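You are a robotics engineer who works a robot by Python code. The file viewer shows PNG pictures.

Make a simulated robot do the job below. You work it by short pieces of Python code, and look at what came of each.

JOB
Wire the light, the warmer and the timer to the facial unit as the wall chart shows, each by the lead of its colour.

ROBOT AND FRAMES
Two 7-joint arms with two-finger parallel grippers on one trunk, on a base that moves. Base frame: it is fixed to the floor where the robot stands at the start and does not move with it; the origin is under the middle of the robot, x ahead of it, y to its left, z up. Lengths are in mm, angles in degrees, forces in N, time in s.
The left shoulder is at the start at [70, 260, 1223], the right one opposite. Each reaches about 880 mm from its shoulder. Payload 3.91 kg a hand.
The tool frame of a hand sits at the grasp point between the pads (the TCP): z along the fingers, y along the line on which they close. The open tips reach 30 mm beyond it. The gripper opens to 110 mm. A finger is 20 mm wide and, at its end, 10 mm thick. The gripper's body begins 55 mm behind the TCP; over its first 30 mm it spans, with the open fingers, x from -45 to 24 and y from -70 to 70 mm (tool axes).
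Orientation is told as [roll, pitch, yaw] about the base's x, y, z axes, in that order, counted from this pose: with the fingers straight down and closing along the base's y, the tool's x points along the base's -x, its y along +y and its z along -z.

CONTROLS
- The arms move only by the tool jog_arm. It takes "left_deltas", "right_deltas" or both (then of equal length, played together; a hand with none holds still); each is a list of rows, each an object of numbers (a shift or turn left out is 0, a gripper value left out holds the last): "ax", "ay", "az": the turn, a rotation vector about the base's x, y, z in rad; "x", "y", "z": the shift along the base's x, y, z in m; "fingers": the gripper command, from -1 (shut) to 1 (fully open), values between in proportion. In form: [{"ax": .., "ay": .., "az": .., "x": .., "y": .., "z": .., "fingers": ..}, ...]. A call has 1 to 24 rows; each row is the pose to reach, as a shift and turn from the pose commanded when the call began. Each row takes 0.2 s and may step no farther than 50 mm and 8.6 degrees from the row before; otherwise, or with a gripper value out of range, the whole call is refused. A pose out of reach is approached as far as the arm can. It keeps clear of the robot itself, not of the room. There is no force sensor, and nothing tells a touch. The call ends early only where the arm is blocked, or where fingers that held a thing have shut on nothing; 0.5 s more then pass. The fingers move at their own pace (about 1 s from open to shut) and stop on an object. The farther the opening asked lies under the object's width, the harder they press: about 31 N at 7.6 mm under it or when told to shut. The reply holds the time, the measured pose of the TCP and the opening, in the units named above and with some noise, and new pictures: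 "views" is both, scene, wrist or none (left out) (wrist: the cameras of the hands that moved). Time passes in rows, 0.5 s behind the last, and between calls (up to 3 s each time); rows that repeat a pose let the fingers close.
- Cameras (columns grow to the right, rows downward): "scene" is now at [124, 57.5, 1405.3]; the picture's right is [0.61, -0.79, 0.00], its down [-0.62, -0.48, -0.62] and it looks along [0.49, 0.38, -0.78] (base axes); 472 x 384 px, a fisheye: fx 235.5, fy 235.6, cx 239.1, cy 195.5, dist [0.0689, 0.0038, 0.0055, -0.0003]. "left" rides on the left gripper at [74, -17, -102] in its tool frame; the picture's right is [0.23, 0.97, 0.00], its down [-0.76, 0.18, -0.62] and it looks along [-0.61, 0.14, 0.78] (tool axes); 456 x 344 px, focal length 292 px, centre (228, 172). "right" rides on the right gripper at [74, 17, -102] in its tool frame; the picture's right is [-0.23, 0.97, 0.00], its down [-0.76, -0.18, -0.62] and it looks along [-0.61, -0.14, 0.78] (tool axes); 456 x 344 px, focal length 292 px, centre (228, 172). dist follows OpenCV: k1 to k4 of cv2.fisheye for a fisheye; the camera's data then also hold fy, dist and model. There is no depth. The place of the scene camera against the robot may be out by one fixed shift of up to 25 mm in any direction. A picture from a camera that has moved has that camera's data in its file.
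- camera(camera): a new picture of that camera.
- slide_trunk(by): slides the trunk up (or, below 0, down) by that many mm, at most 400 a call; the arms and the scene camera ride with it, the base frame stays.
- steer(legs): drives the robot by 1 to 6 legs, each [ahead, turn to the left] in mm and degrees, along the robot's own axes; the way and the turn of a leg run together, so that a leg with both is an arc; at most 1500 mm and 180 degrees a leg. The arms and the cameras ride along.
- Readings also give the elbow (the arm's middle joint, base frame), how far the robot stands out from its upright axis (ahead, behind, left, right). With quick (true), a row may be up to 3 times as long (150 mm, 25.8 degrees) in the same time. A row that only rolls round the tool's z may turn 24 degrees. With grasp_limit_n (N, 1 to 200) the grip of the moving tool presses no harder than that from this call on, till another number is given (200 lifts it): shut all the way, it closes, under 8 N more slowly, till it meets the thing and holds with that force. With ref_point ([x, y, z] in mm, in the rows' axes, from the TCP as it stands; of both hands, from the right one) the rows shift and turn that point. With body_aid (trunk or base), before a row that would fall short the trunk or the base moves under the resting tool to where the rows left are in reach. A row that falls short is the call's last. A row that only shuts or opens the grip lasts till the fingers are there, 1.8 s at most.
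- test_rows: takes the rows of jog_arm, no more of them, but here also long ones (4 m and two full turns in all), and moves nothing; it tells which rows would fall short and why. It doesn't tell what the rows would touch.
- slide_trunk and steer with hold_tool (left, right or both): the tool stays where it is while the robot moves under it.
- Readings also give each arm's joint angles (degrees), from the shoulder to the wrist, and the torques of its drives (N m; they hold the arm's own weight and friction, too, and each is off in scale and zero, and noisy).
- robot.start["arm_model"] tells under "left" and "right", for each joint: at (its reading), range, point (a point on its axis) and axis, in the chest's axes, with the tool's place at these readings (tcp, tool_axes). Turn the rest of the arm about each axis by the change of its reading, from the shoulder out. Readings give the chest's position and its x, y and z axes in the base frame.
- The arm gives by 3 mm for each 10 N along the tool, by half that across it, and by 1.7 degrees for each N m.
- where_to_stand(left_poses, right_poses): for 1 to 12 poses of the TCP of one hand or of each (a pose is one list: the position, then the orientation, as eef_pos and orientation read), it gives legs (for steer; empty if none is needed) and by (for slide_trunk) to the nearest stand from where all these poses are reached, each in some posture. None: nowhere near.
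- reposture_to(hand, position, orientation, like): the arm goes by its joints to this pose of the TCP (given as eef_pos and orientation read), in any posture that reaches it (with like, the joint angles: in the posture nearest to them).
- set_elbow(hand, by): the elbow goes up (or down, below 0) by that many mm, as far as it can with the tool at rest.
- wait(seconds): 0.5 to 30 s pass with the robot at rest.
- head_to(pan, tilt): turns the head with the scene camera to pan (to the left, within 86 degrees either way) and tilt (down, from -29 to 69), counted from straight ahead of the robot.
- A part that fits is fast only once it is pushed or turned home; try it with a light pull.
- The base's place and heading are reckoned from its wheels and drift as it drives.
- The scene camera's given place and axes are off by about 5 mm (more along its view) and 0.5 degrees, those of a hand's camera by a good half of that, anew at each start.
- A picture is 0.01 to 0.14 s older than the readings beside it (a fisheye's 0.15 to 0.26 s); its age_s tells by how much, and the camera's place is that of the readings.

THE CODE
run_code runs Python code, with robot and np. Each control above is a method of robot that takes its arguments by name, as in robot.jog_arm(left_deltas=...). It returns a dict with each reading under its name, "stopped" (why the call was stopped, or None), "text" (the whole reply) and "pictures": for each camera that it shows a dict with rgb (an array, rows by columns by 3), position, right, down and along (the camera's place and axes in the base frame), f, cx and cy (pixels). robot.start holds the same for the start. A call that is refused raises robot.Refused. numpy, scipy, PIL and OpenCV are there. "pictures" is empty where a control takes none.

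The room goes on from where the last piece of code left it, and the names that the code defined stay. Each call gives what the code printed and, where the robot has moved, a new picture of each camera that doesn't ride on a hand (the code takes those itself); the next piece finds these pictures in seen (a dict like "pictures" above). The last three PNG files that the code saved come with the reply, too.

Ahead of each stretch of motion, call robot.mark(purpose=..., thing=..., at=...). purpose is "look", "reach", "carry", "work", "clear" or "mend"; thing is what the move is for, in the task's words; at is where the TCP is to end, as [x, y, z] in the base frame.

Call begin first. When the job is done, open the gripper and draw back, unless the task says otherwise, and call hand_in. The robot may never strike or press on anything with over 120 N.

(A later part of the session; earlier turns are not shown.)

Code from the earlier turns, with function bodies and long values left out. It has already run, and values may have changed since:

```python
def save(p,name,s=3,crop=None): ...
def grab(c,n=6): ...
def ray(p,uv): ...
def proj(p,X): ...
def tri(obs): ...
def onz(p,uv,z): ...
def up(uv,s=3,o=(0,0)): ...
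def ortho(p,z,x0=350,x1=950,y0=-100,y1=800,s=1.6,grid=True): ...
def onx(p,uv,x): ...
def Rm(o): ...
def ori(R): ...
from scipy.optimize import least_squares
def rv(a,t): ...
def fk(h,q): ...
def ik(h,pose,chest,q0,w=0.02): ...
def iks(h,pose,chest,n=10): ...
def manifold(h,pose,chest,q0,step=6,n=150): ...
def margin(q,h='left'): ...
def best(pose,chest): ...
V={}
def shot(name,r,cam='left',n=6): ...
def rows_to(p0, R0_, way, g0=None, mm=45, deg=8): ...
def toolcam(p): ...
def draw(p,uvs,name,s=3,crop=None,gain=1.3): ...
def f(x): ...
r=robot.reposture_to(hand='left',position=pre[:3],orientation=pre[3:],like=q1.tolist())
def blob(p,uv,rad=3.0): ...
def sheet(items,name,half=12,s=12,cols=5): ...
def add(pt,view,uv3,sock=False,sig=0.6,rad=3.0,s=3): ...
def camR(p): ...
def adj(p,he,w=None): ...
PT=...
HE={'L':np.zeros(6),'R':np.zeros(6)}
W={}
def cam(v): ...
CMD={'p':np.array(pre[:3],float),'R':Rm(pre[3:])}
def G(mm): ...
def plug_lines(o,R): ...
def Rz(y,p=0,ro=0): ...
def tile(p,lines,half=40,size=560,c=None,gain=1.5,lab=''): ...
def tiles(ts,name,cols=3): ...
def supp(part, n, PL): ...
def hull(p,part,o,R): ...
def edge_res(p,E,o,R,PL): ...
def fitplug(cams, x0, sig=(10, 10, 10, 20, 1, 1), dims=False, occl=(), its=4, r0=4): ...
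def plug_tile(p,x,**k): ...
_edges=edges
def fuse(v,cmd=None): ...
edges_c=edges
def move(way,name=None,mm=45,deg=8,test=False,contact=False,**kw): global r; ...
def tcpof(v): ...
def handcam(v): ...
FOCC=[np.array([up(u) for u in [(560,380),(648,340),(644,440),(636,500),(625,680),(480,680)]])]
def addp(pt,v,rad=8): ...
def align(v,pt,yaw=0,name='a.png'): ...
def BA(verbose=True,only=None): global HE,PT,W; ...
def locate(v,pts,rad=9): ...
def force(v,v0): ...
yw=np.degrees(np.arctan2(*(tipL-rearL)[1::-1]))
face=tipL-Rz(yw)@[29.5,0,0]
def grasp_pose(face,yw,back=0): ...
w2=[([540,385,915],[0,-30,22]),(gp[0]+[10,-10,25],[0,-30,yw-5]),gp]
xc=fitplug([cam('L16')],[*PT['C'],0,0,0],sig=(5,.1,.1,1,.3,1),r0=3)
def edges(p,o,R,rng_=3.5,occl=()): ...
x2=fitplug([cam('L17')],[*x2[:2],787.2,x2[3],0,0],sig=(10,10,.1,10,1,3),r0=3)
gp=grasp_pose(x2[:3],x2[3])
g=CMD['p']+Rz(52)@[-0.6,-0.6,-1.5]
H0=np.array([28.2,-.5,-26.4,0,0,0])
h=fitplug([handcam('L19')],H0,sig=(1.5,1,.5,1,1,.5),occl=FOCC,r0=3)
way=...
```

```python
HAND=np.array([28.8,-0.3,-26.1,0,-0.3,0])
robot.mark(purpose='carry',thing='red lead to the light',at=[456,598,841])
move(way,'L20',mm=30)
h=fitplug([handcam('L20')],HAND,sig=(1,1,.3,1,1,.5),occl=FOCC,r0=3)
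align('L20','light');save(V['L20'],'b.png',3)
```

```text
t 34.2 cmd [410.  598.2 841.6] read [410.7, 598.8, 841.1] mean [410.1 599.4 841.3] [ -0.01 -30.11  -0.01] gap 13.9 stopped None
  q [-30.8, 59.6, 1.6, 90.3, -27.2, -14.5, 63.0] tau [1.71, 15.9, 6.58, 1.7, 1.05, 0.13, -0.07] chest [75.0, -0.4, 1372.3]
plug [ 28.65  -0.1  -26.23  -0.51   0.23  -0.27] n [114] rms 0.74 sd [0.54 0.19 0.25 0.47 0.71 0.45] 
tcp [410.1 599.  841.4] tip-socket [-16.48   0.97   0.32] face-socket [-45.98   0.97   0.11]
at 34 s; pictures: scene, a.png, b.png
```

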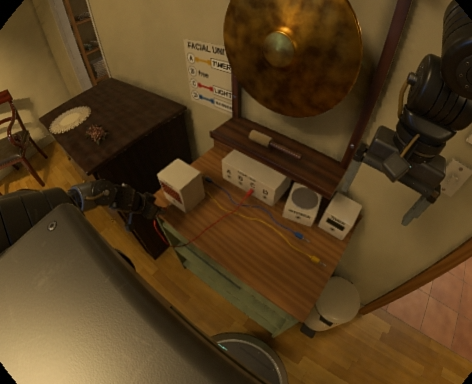

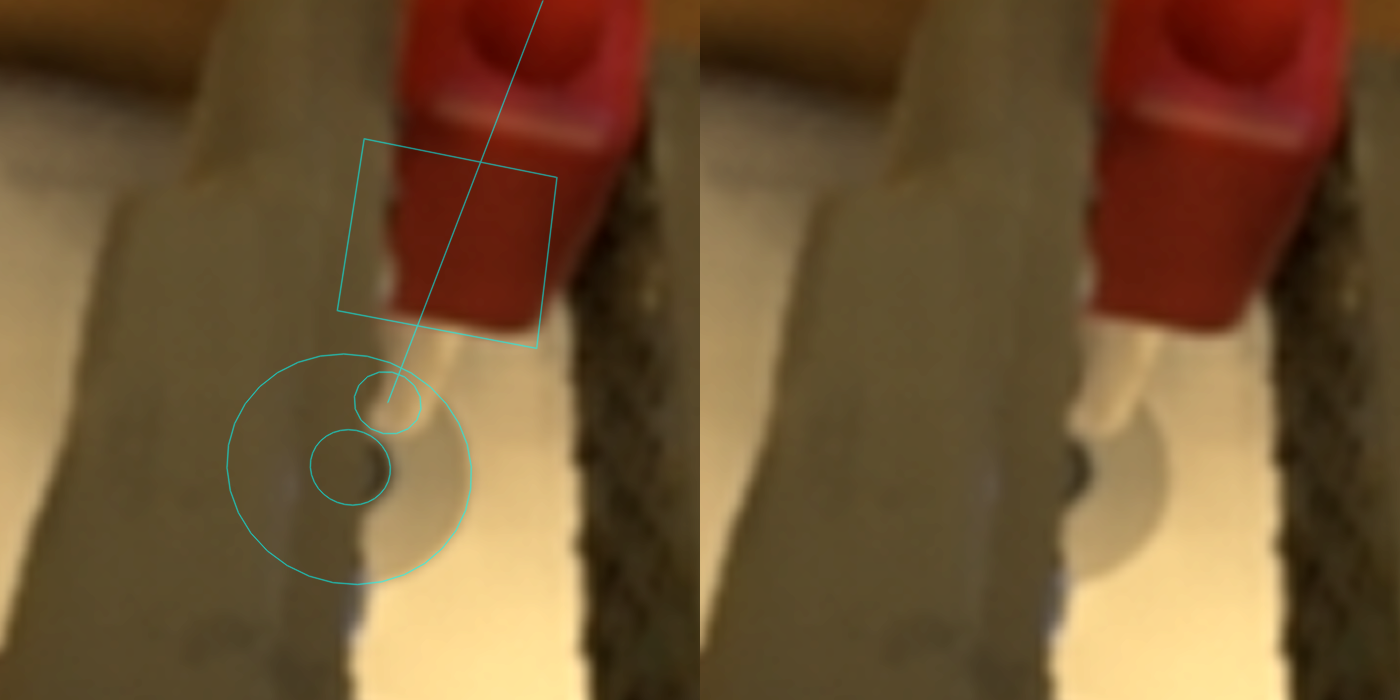

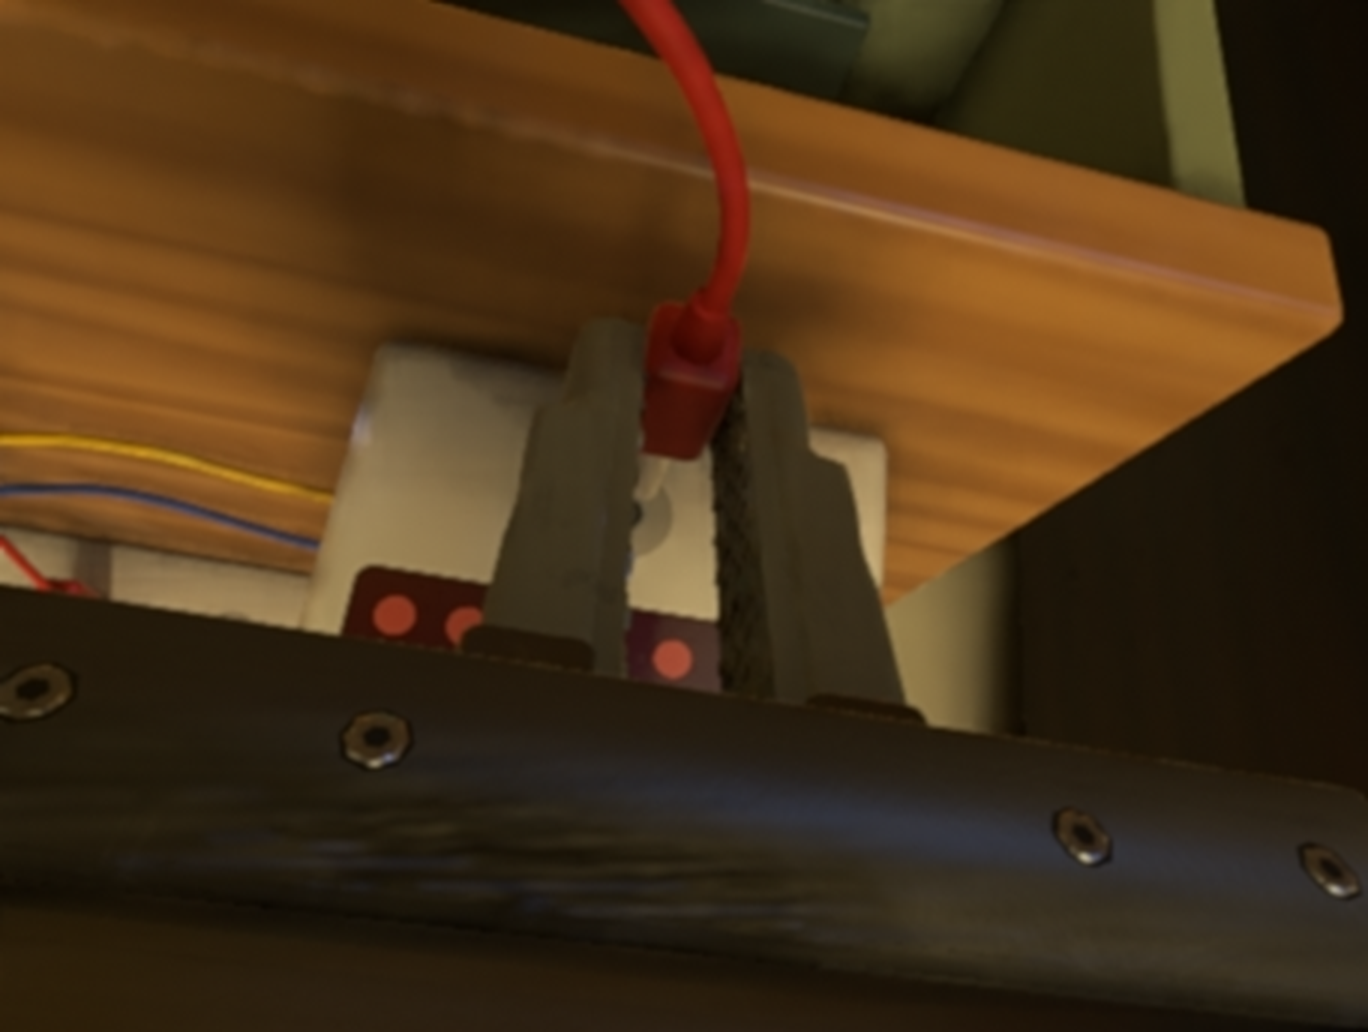

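```python
print(onz(cam('L20'),up((400,345)),780),onz(cam('L20'),up((875,436)),780))
def brightblob(p,uv,rad):
    q={'rgb':255-p['rgb']};return blob(q,uv,rad)
DOT=[onx(cam('L20'),brightblob(V['L20'],up(u),10),PT['light'][0]) for u in [(394,615),(672,659)]];print(DOT)
robot.mark(purpose='work',thing="red plug into the light's socket",at=[456,598,841])
move([([423,597.3,841.5],[0,-30,0],None,7),([435,597.3,841.5],[0,-30,0],None,4)],'L21',contact=True)
def locate2(v,X,uvs):
    p=V[v];f=lambda w:np.r_[((proj(adj(p,HE['L'],w),X)-uvs)/0.3).ravel(),w/np.array([1.5,1.5,1.5,.1,.1,.1])]
    s=least_squares(f,np.zeros(6));W[v]=s.x;print('locate',s.x.round(2),'res',(s.fun[:-6]*.3).round(1))
def loclight(v):
    W[v]=np.zeros(6);locate2(v,DOT,[brightblob(V[v],proj(cam(v),X)[0],11) for X in DOT])
loclight('L21');align('L21','light');save(V['L21'],'b.png',3);print(force('L21','L20'))
```

```text
[491.6 537.6 780. ] [489.7 659.6 780. ]
[array([484.9, 552.6, 847.6]), array([484.9, 612.8, 847.7])]
t 35.5 cmd [435.  597.3 841.5] read [434.5, 596.9, 842.0] mean [434.  597.2 841.8] [ -0.02 -30.24   0.02] gap 13.9 stopped None
  q [-24.7, 59.1, -1.0, 88.0, -29.8, -15.4, 62.9] tau [3.85, 16.36, 6.42, 2.25, 1.01, 0.36, -0.1] chest [74.6, -0.6, 1372.3]
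locate [-0.77  0.58 -0.04 -0.03  0.    0.02] res [-0.1  0.1  0.1 -0.1]
tcp [433.3 597.8 841.7] tip-socket [ 6.8  -0.2   0.82] face-socket [-22.7   -0.22   0.54]
[ 0.6 -1.   0.1]
at 36 s; pictures: scene, a.png, b.png
```

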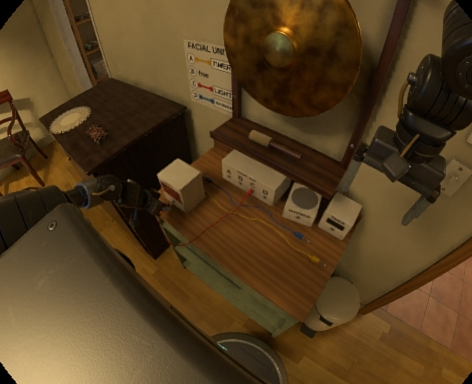

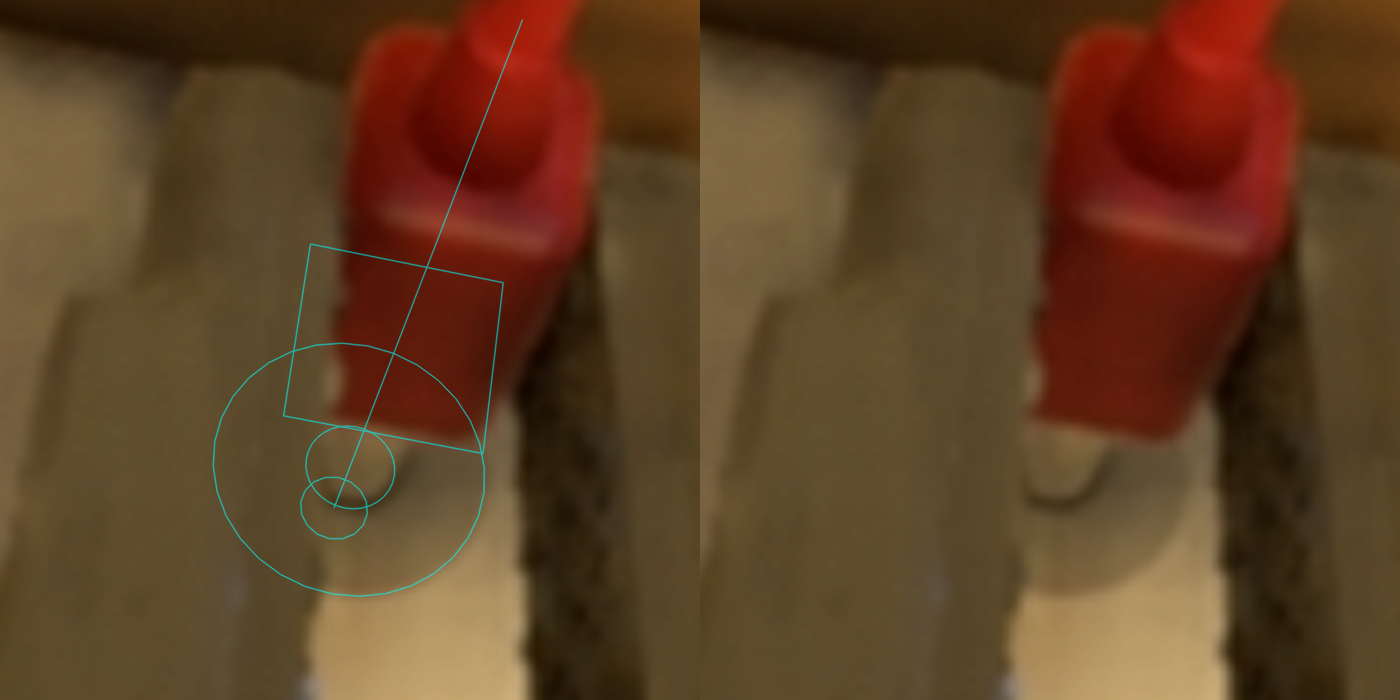

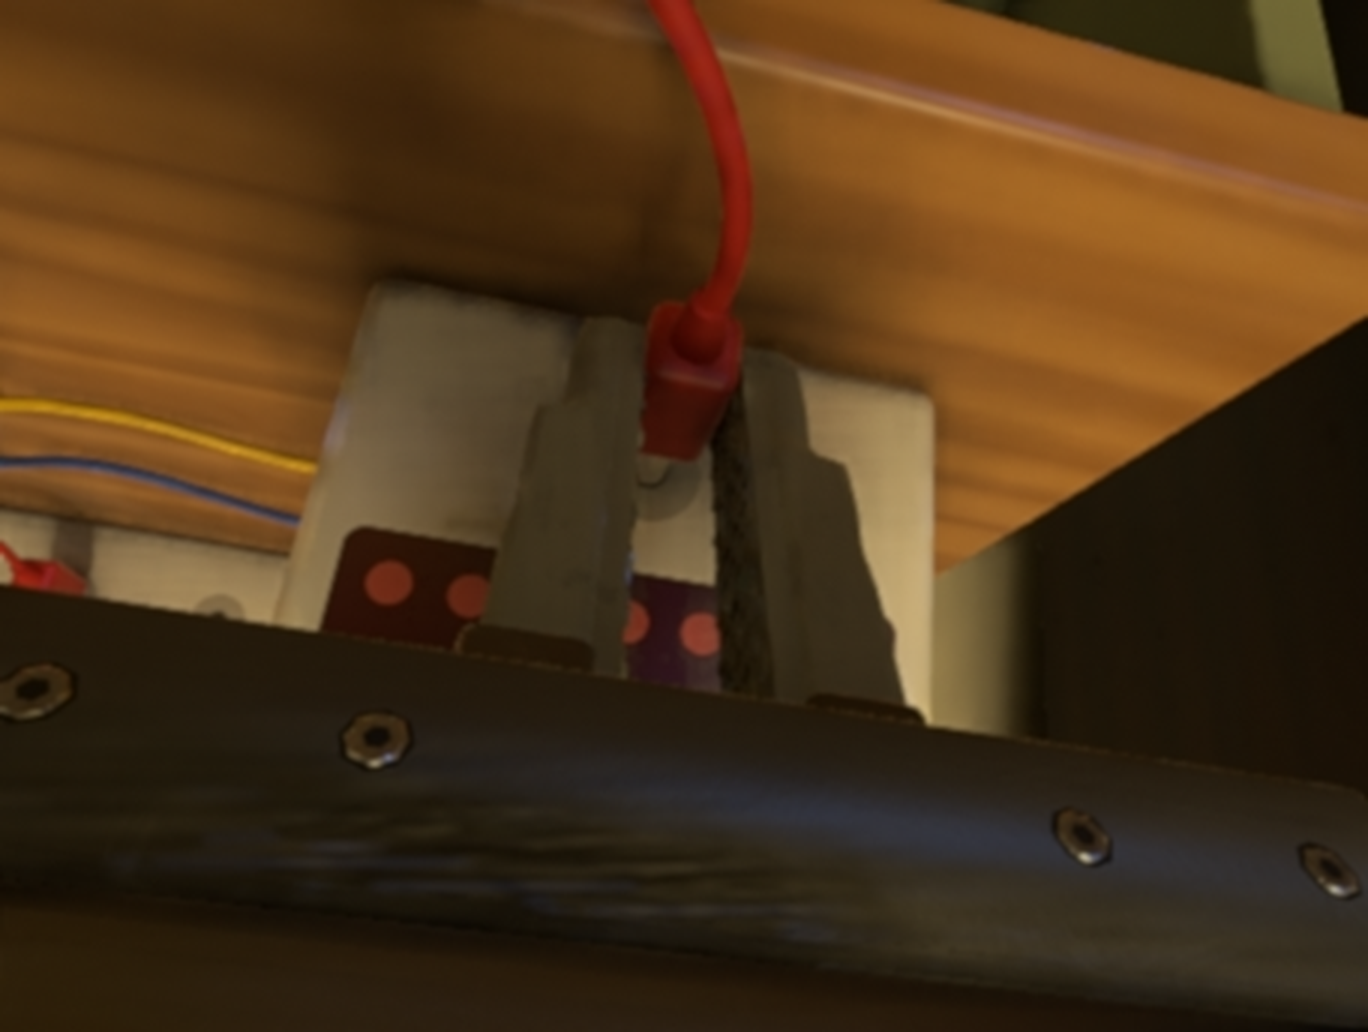

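```python
move([([464,597.4,841.3],[0,-30,0],None,5)],'L22',contact=True)
DOT=[DOT[0],DOT[0]+(DOT[1]-DOT[0])*0.75]
loclight('L22');align('L22','light');save(V['L22'],'b.png',3);print(force('L22','L21'))
```

```text
t 37.2 cmd [464.  597.4 841.3] read [453.4, 598.1, 843.7] mean [453.4 598.2 842.9] [ -0.04 -29.33  -0.12] gap 13.8 stopped None
  q [-17.7, 58.6, -3.9, 84.9, -33.9, -16.5, 62.9] tau [11.8, 18.27, 10.06, 3.9, 4.17, 1.24, -0.04] chest [73.8, -0.9, 1374.1]
t: 37.2
left_eef_pos: [453.4, 598.1, 843.7]
left_orientation: [-0.1, -29.3, -0.1]
left_finger_gap: 13.8
left_joint angles: [-17.7, 58.6, -3.9, 84.9, -33.9, -16.5, 62.9]
left_joint torques: [11.8, 18.27, 10.06, 3.9, 4.17, 1.24, -0.04]
left_elbow: [111.8, 582.2, 1175.7]
right_eef_pos: [530.0, 8.9, 1266.1]
right_orientation: [0.0, -0.1, 0.1]
right_finger_gap: 110.0
right_joint angles: [119.3, -0.3, -98.9, 97.0, -77.2, 28.0, -171.8]
right_joint torques: [21.8, 2.64, 4.88, -3.43, 0.2, 0.02, 0.07]
right_elbow: [478.0, -226.5, 1553.2]
left joints allow a turn about the tool's z of: [260.0, -360.0]
trunk travel left (down, up): [-883.0, 57.0]
robot x, y, heading: [72.7, -0.0, -0.1]
stands out: [500.0, 284.0, 680.0, 323.0]
chest position: [73.8, -0.9, 1374.1]
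chest axes: [[1.0, 0.0007, 0.0024], [-0.0007, 1.0, 0.0002], [-0.0024, -0.0002, 1.0]]
head pan, tilt: [37.8, 51.5]
locate [-15.96   4.58   9.78   1.13  -0.05  -0.36] res [-0.3 -7.7  0.5  8.1]
tcp [437.6 603.1 853.1] tip-socket [10.77  5.08 11.28] face-socket [-18.73   5.34  11.45]
[15.4  1.4 -3.6]
at 37 s; pictures: scene, a.png, b.png
```

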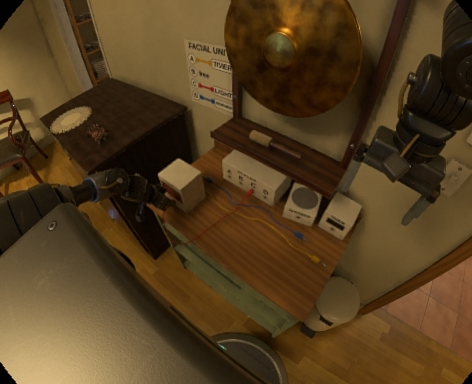

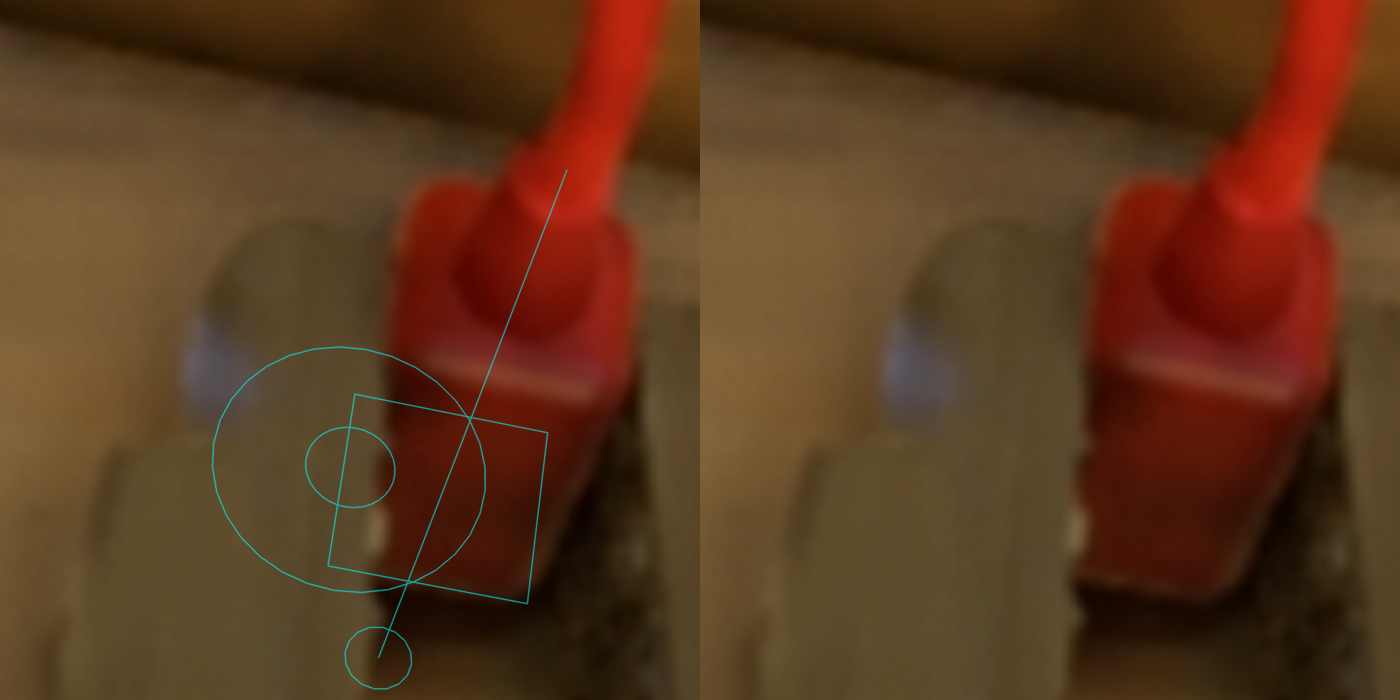

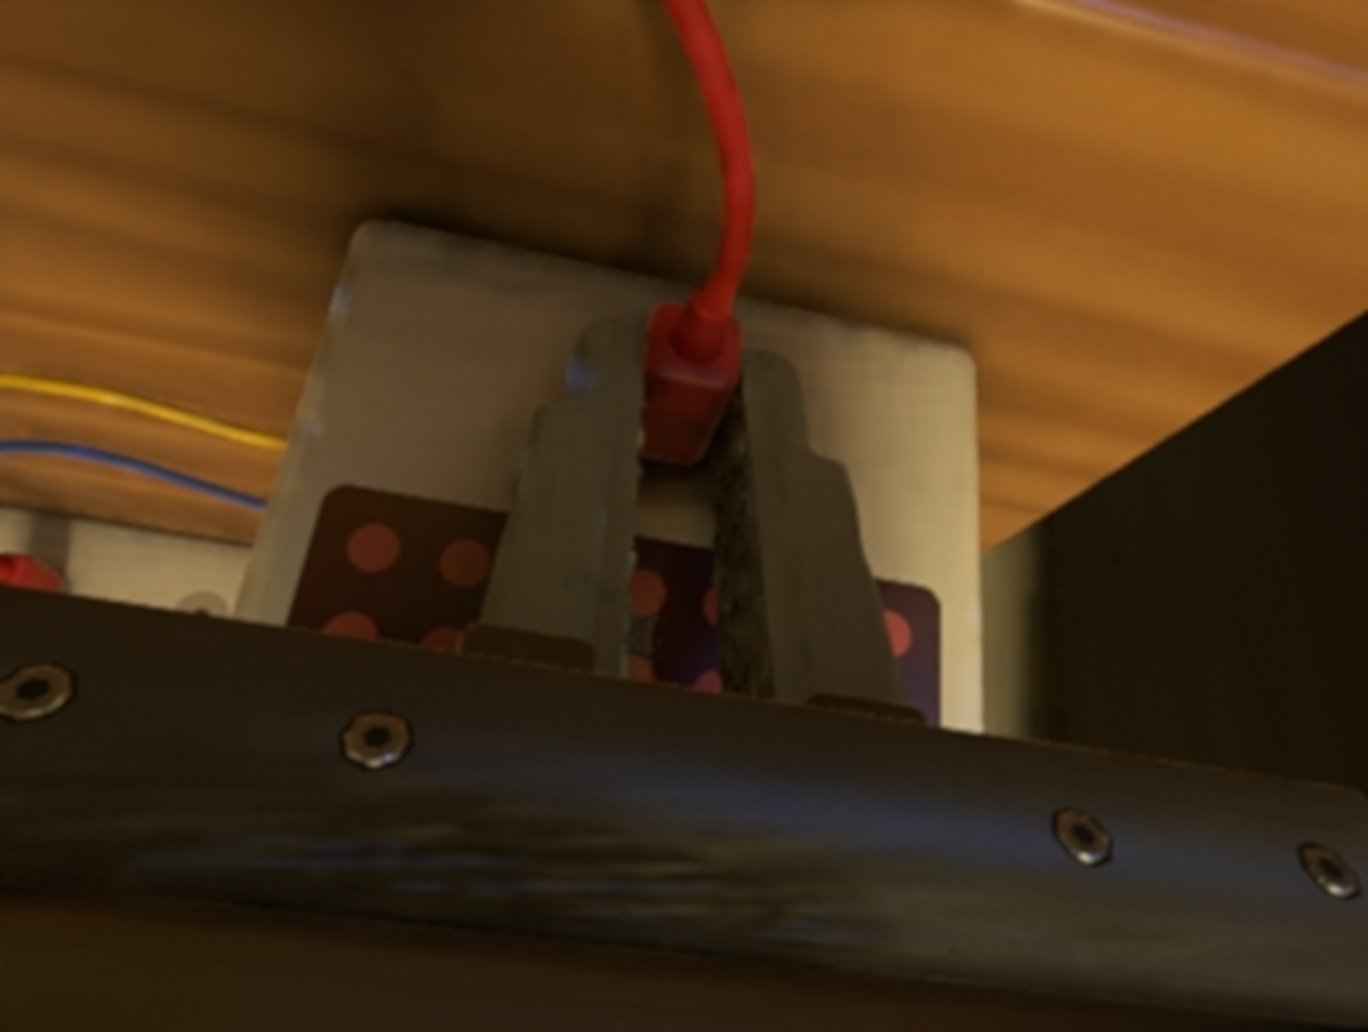

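```python
def loclight(v):
    W[v]=np.zeros(6);q={'rgb':np.repeat(V[v]['rgb'][...,:1],3,2)};locate2(v,DOT[:1],[brightblob(q,proj(cam(v),DOT[0])[0],12.5)])
loclight('L22');align('L22','light')
move([([468,597.4,841.8],[0,-30,0],None,4)],'L23',contact=True)
loclight('L23');align('L23','light');print(force('L23','L21'))
xh=(V['L23']['T'][0][0]+tcpof('L23')[0][0])/2
move([([xh-4.7,597.4,842.2],[0,-30,0],None,6)],'L24',contact=True)
loclight('L24');align('L24','light');print(force('L24','L21'));save(V['L24'],'b.png',3)
```

```text
locate [-0.06  0.04 -0.2   0.    0.    0.  ] res [ 0. -0.]
tcp [453.4 598.3 842.7] tip-socket [26.49  0.06  0.81] face-socket [-3.01  0.13  1.  ]
t 38.1 cmd [468.  597.4 841.8] read [464.7, 596.9, 841.3] mean [465.  597.7 841. ] [ -0.12 -29.15  -0.08] gap 13.9 stopped None
  q [-15.6, 58.3, -4.7, 83.9, -34.7, -16.9, 62.8] tau [8.98, 18.59, 8.5, 3.25, 2.56, 1.03, -0.09] chest [74.9, -0.0, 1373.0]
locate [-0.97 -1.3  -2.21  0.    0.03 -0.02] res [-0. -0.]
tcp [464.  596.3 838.7] tip-socket [36.99 -1.91 -3.36] face-socket [ 7.49 -1.83 -3.06]
[6.2 0.1 1.3]
t 39.0 cmd [459.8 597.4 842.2] read [463.1, 598.7, 841.0] mean [462.7 598.1 841.4] [ -0.07 -30.07  -0.04] gap 13.9 stopped None
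  q [-17.4, 58.3, -3.9, 84.6, -33.2, -16.3, 62.5] tau [3.01, 18.3, 6.31, 1.36, 0.38, -0.2, -0.11] chest [76.6, 0.5, 1373.2]
locate [-0.93 -1.32 -2.23  0.    0.03 -0.02] res [-0. -0.]
tcp [461.7 596.7 839.1] tip-socket [35.14 -1.42 -2.  ] face-socket [ 5.64 -1.37 -2.17]
[-6.7  1.2  5.1]
at 39 s; pictures: scene, a.png, b.png
```

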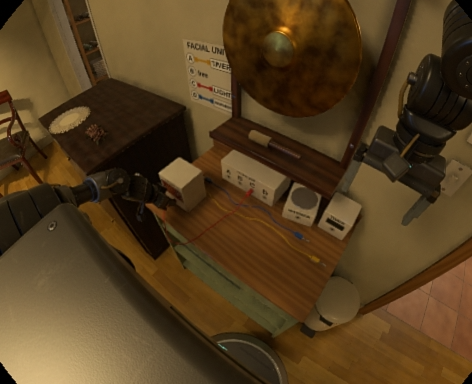

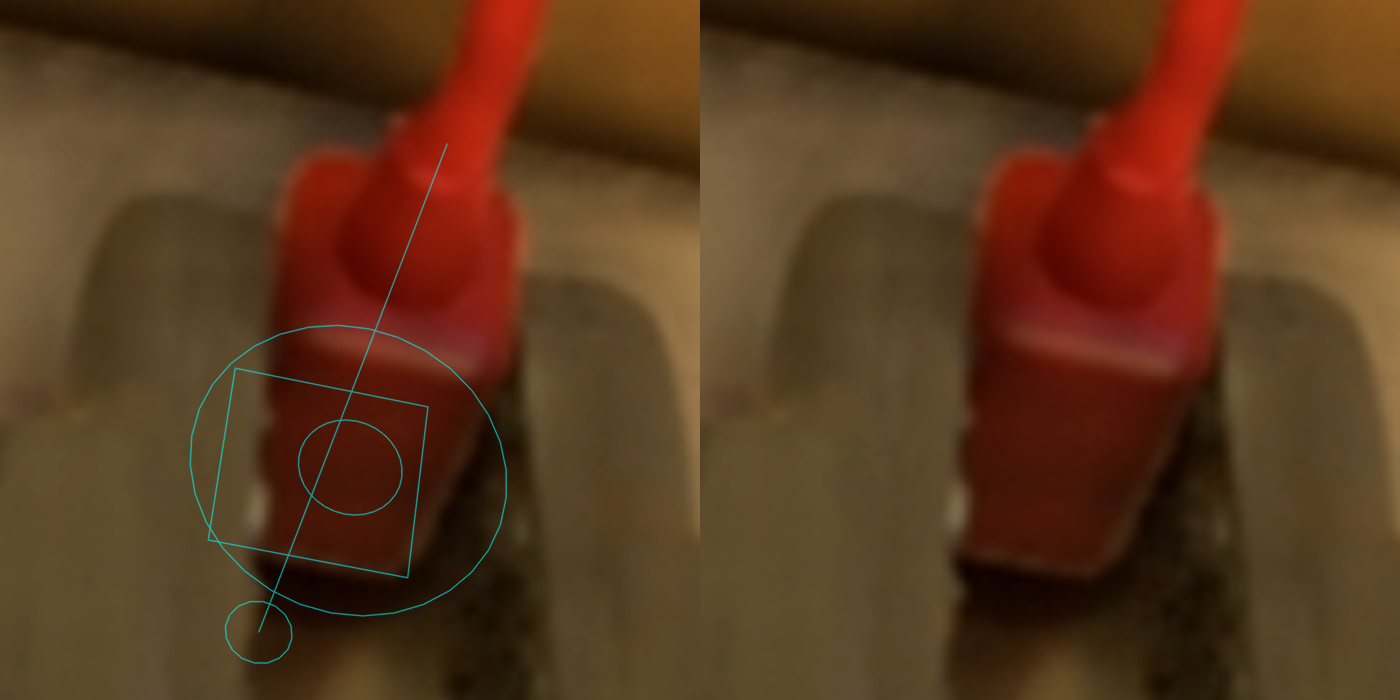

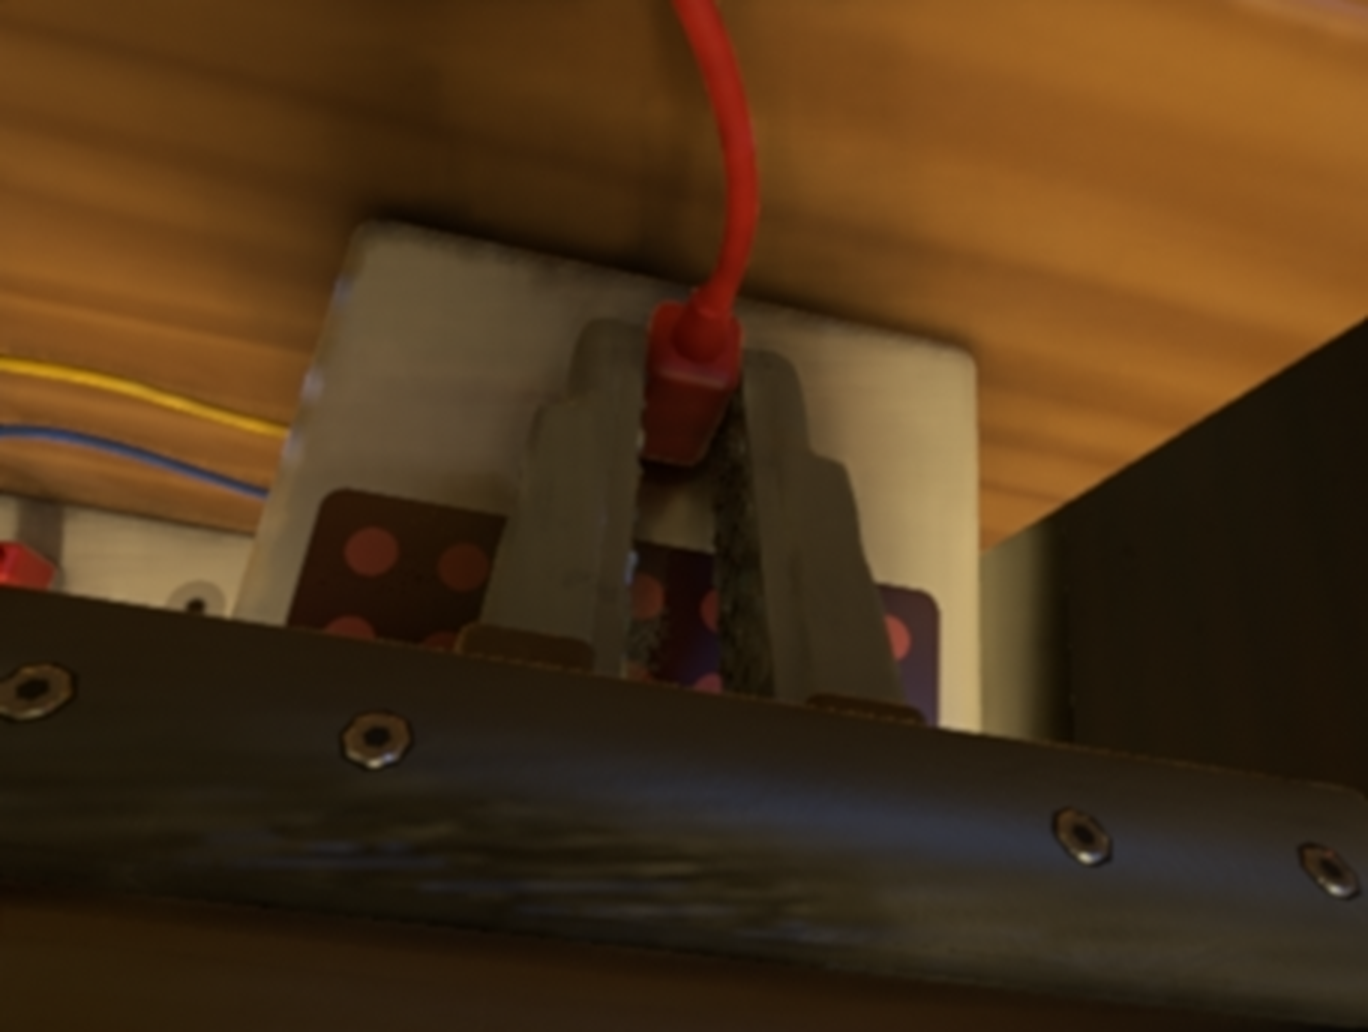

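```python
robot.mark(purpose='clear',thing="red plug in the light's socket",at=[440,590,900])
g=[462.3,597.7,841.6]
move([(g,[0,-30,0],G(34)),(g,[0,-30,0],G(36)),([452,597.7,862],[0,-30,0],None,25),([440,585,898],[0,-28,-4],None,25)],'L25');save(V['L25'],'a.png',3)
shot('S25',r,'scene');save(ortho(cam('S25'),785,x0=280),'c.png',1)
```

```text
t 40.9 cmd [440. 585. 898.] read [439.8, 583.4, 899.6] mean [439.8 584.  899.6] [  0.   -27.81  -3.95] gap 35.6 stopped None
  q [-29.1, 67.1, 3.5, 97.7, -36.2, -16.8, 71.8] tau [4.31, 17.21, 6.84, 1.13, 0.9, 0.22, -0.09] chest [74.7, -0.3, 1374.5]
Traceback (most recent call last):
  File "code41", line 5, in <module>
    shot('S25',r,'scene');save(ortho(cam('S25'),785,x0=280),'c.png',1)
                                     ~~~^^^^^^^
  File "code14", line 40, in cam
    def cam(v): return adj(V[v],HE[v[0]],W.get(v))
                                ~~^^^^^^
KeyError: 'S'
at 41 s; pictures: scene, a.png
```

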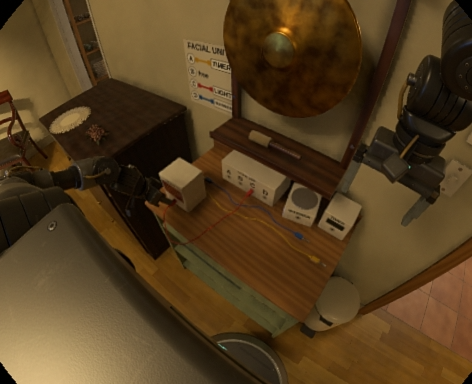

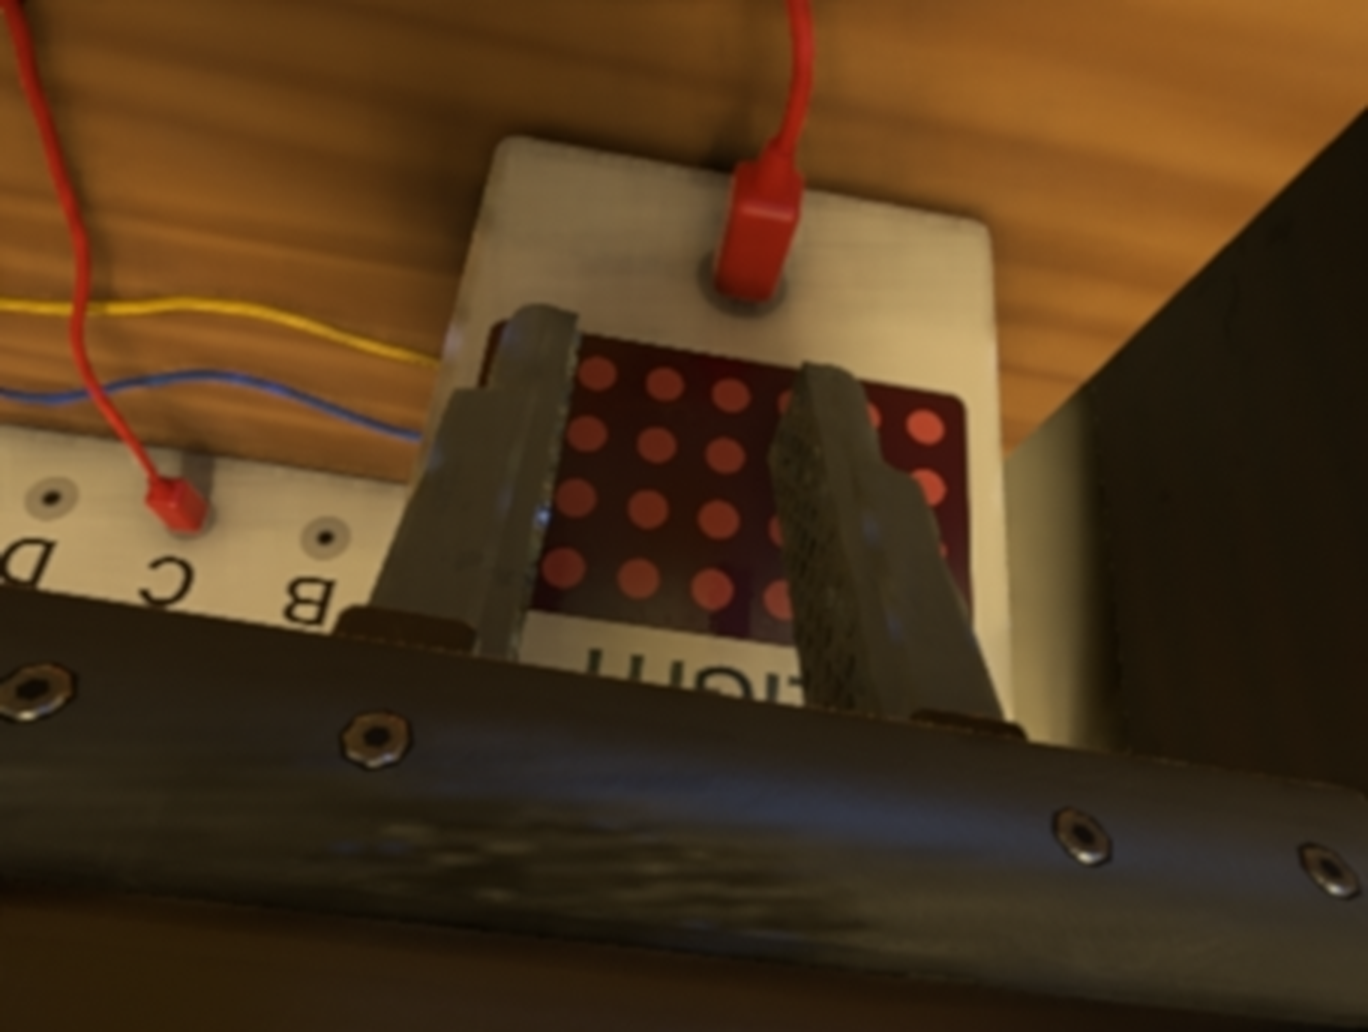

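```python
HES=np.array([3.55,-3.58,21.26,-0.48,0.17,0.24])
def cam(v): return adj(V[v],HES if v[0]=='S' else HE[v[0]],W.get(v))
locate('L25','BD',5)
q={'rgb':np.repeat(V['L25']['rgb'][...,:1],3,2)}
uvs=[brightblob(q,up(u),9) for u in [(664,384),(730,395),(925,427)]]
X=lambda d:np.array([[484.9,552.6+15.05*i,847.65] for i in (2,3,6)])+[d[0],d[1],0]
s=least_squares(lambda d:(proj(cam('L25'),X(d))-uvs).ravel(),[9,0]);print('light shift',s.x,s.fun)
sl=PT['light']+[*s.x,0]
xl=fitplug([cam('L25')],[*sl,0,0,0],sig=(5,.1,.1,1,.3,1),r0=3);print('gap',sl[0]-xl[0])
xc=fitplug([cam('L16')],[*PT['C'],0,0,0],sig=(5,.1,.1,1,.3,1),r0=3);print('gapC',PT['C'][0]-xc[0])
def seat_tile(v,o,yaw=0):
    ls=[np.array([[0,11*np.cos(a),11*np.sin(a)] for a in np.linspace(0,2*np.pi,33)])@Rz(yaw).T+o]+plug_lines(o,Rz(yaw))[:6]
    return tile(cam(v),ls,half=38,gain=2)
tiles([seat_tile('L25',sl),seat_tile('L16',PT['C'])],'a.png',2)
save(ortho(cam('S25'),785,x0=280),'c.png',1)
# warmer geometry from L9 and L8
c9=cam('L9');a=onz(c9,up((215,195)),782);b=onz(c9,up((585,195)),782);print(a,b,'yaw',np.degrees(np.arctan2(a[0]-b[0],b[1]-a[1])))
def onplane(p,uv,o,n):
    c,d=ray(p,uv);return (c+d*((o-c)@n)/(d@n)).round(1)
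n=Rz(12)[:,0]
print('warmer top',[onplane(c9,up(u),PT['warmer'],n) for u in [(135,425),(520,432)]],onplane(cam('L8'),up((1057,642)),PT['warmer'],n))
print('disc front',onplane(c9,up((370,458)),PT['warmer']+n*12,n))
# gripper envelope over the scene picture
t,R=V['L3']['T'];ls=[]
for z in(-55,-85): ls.append(np.array([[-45,-70,z],[24,-70,z],[24,70,z],[-45,70,z],[-45,-70,z]])@R.T+t)
for z in(-110,-140): ls.append(np.array([[45*np.cos(a),45*np.sin(a),z] for a in np.linspace(0,6.3,20)])@R.T+t)
t3=tile(cam('S3'),ls,half=70,size=700,gain=2.5)
ts=[t3]
for k in ['7','9']:
    t,R=V['L'+k]['T'];w=t-190*R[:,2];ls=[np.array([[rr*np.cos(a),rr*np.sin(a),0] for a in np.linspace(0,6.3,30)])+w for rr in (45,55)]
    ts.append(tile(cam('S'+k),ls,half=50,size=700,gain=2.5))
tiles(ts,'b.png')
```

```text
locate [ 0.72  0.73  0.18  0.01 -0.    0.01] res [-0.  0.  0. -0.]
light shift [ 8.34 -0.11] [-0.44  0.06  0.01  0.03  0.42  0.13]
plug [492.18 597.66 815.21   0.25  -0.05   1.64] n [155] rms 0.78 sd [0.29 0.08 0.1  0.33 0.29 0.72] 
gap 1.040084156821763
plug [716.06 387.07 815.23   0.18  -0.     1.95] n [157] rms 0.79 sd [0.33 0.08 0.1  0.35 0.3  0.72] 
gapC 1.0366880744852551
[729.2 122.7 782. ] [703.8 228.3 782. ] yaw 13.524459138336816
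warmer top [array([724.5, 128.3, 857.5]), array([704.1, 224.3, 853.3])] [703.1 229.3 850.2]
disc front [724.6 185.8 856.9]
at 41 s; pictures: a.png, c.png
```

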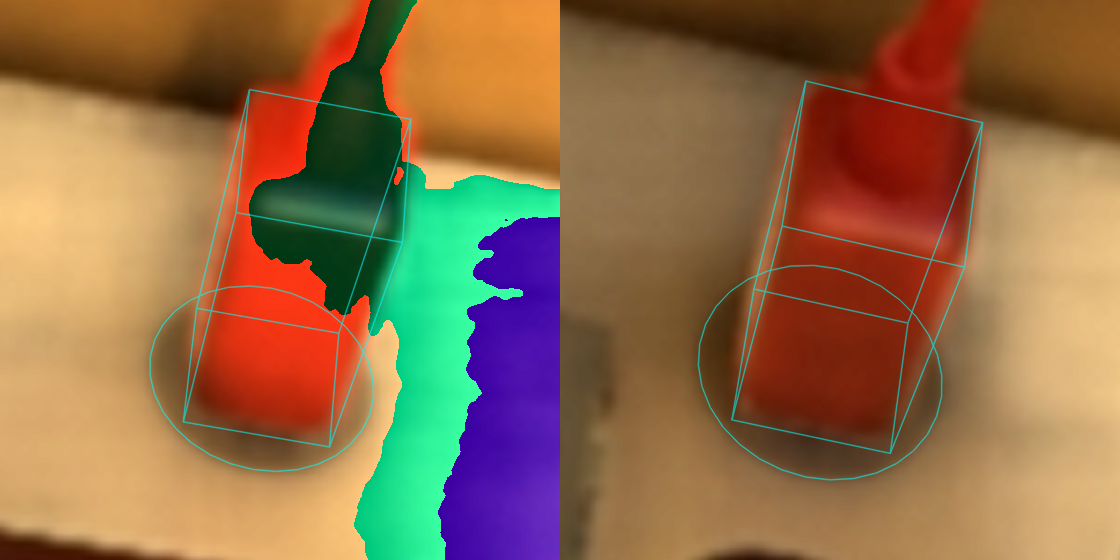

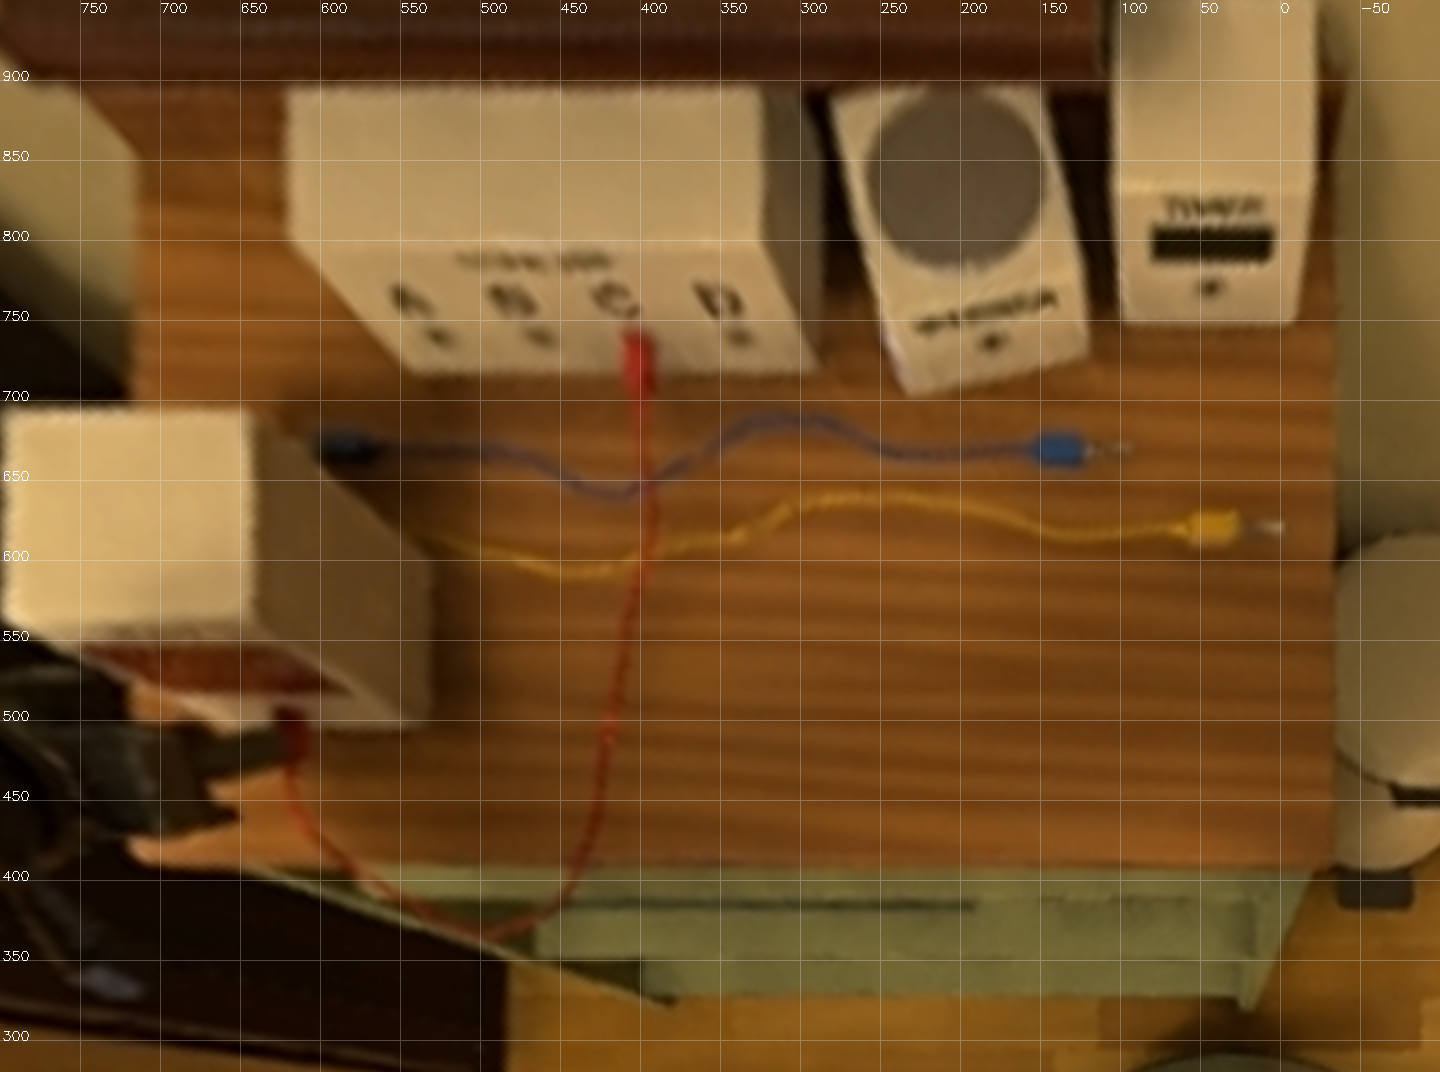

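```python
tiles(ts,'b.png',2)
for nm,ob in [('shelf L top',[('S0',(665,268)),('S2',(630,398)),('L2',(876,532))]),('shelf L bot',[('S0',(665,285)),('S2',(632,411)),('L2',(872,508))]),('R top',[('S2',(992,586)),('L2',(5,374))]),('R bot',[('S2',(986,599)),('L2',(33,350))])]:
    print(nm,tri([(cam(v),up(u)) for v,u in ob]))
for x in (705,715,725,735): print(x,onx(cam('L1'),up((600,633)),x),onx(cam('L2'),up((600,452)),x))
```

```text
shelf L top (array([729.8, 600.8, 995.1]), [1.9, 1.2, 0.9])
shelf L bot (array([730. , 601.9, 971.8]), [1.4, 0.5, 1.8])
R top (array([ 719.4,  101.9, 1005.3]), [2.9, 2.9])
R bot (array([719.5, 102.1, 981.1]), [1.2, 1.2])
705 [705.  431.7 993.5] [705.  421.3 999.8]
715 [715.  432.6 984. ] [715.  421.9 985.3]
725 [725.  433.5 974.4] [725.  422.4 970.8]
735 [735.  434.5 964.9] [735.  423.  956.3]
at 41 s; pictures: b.png
```

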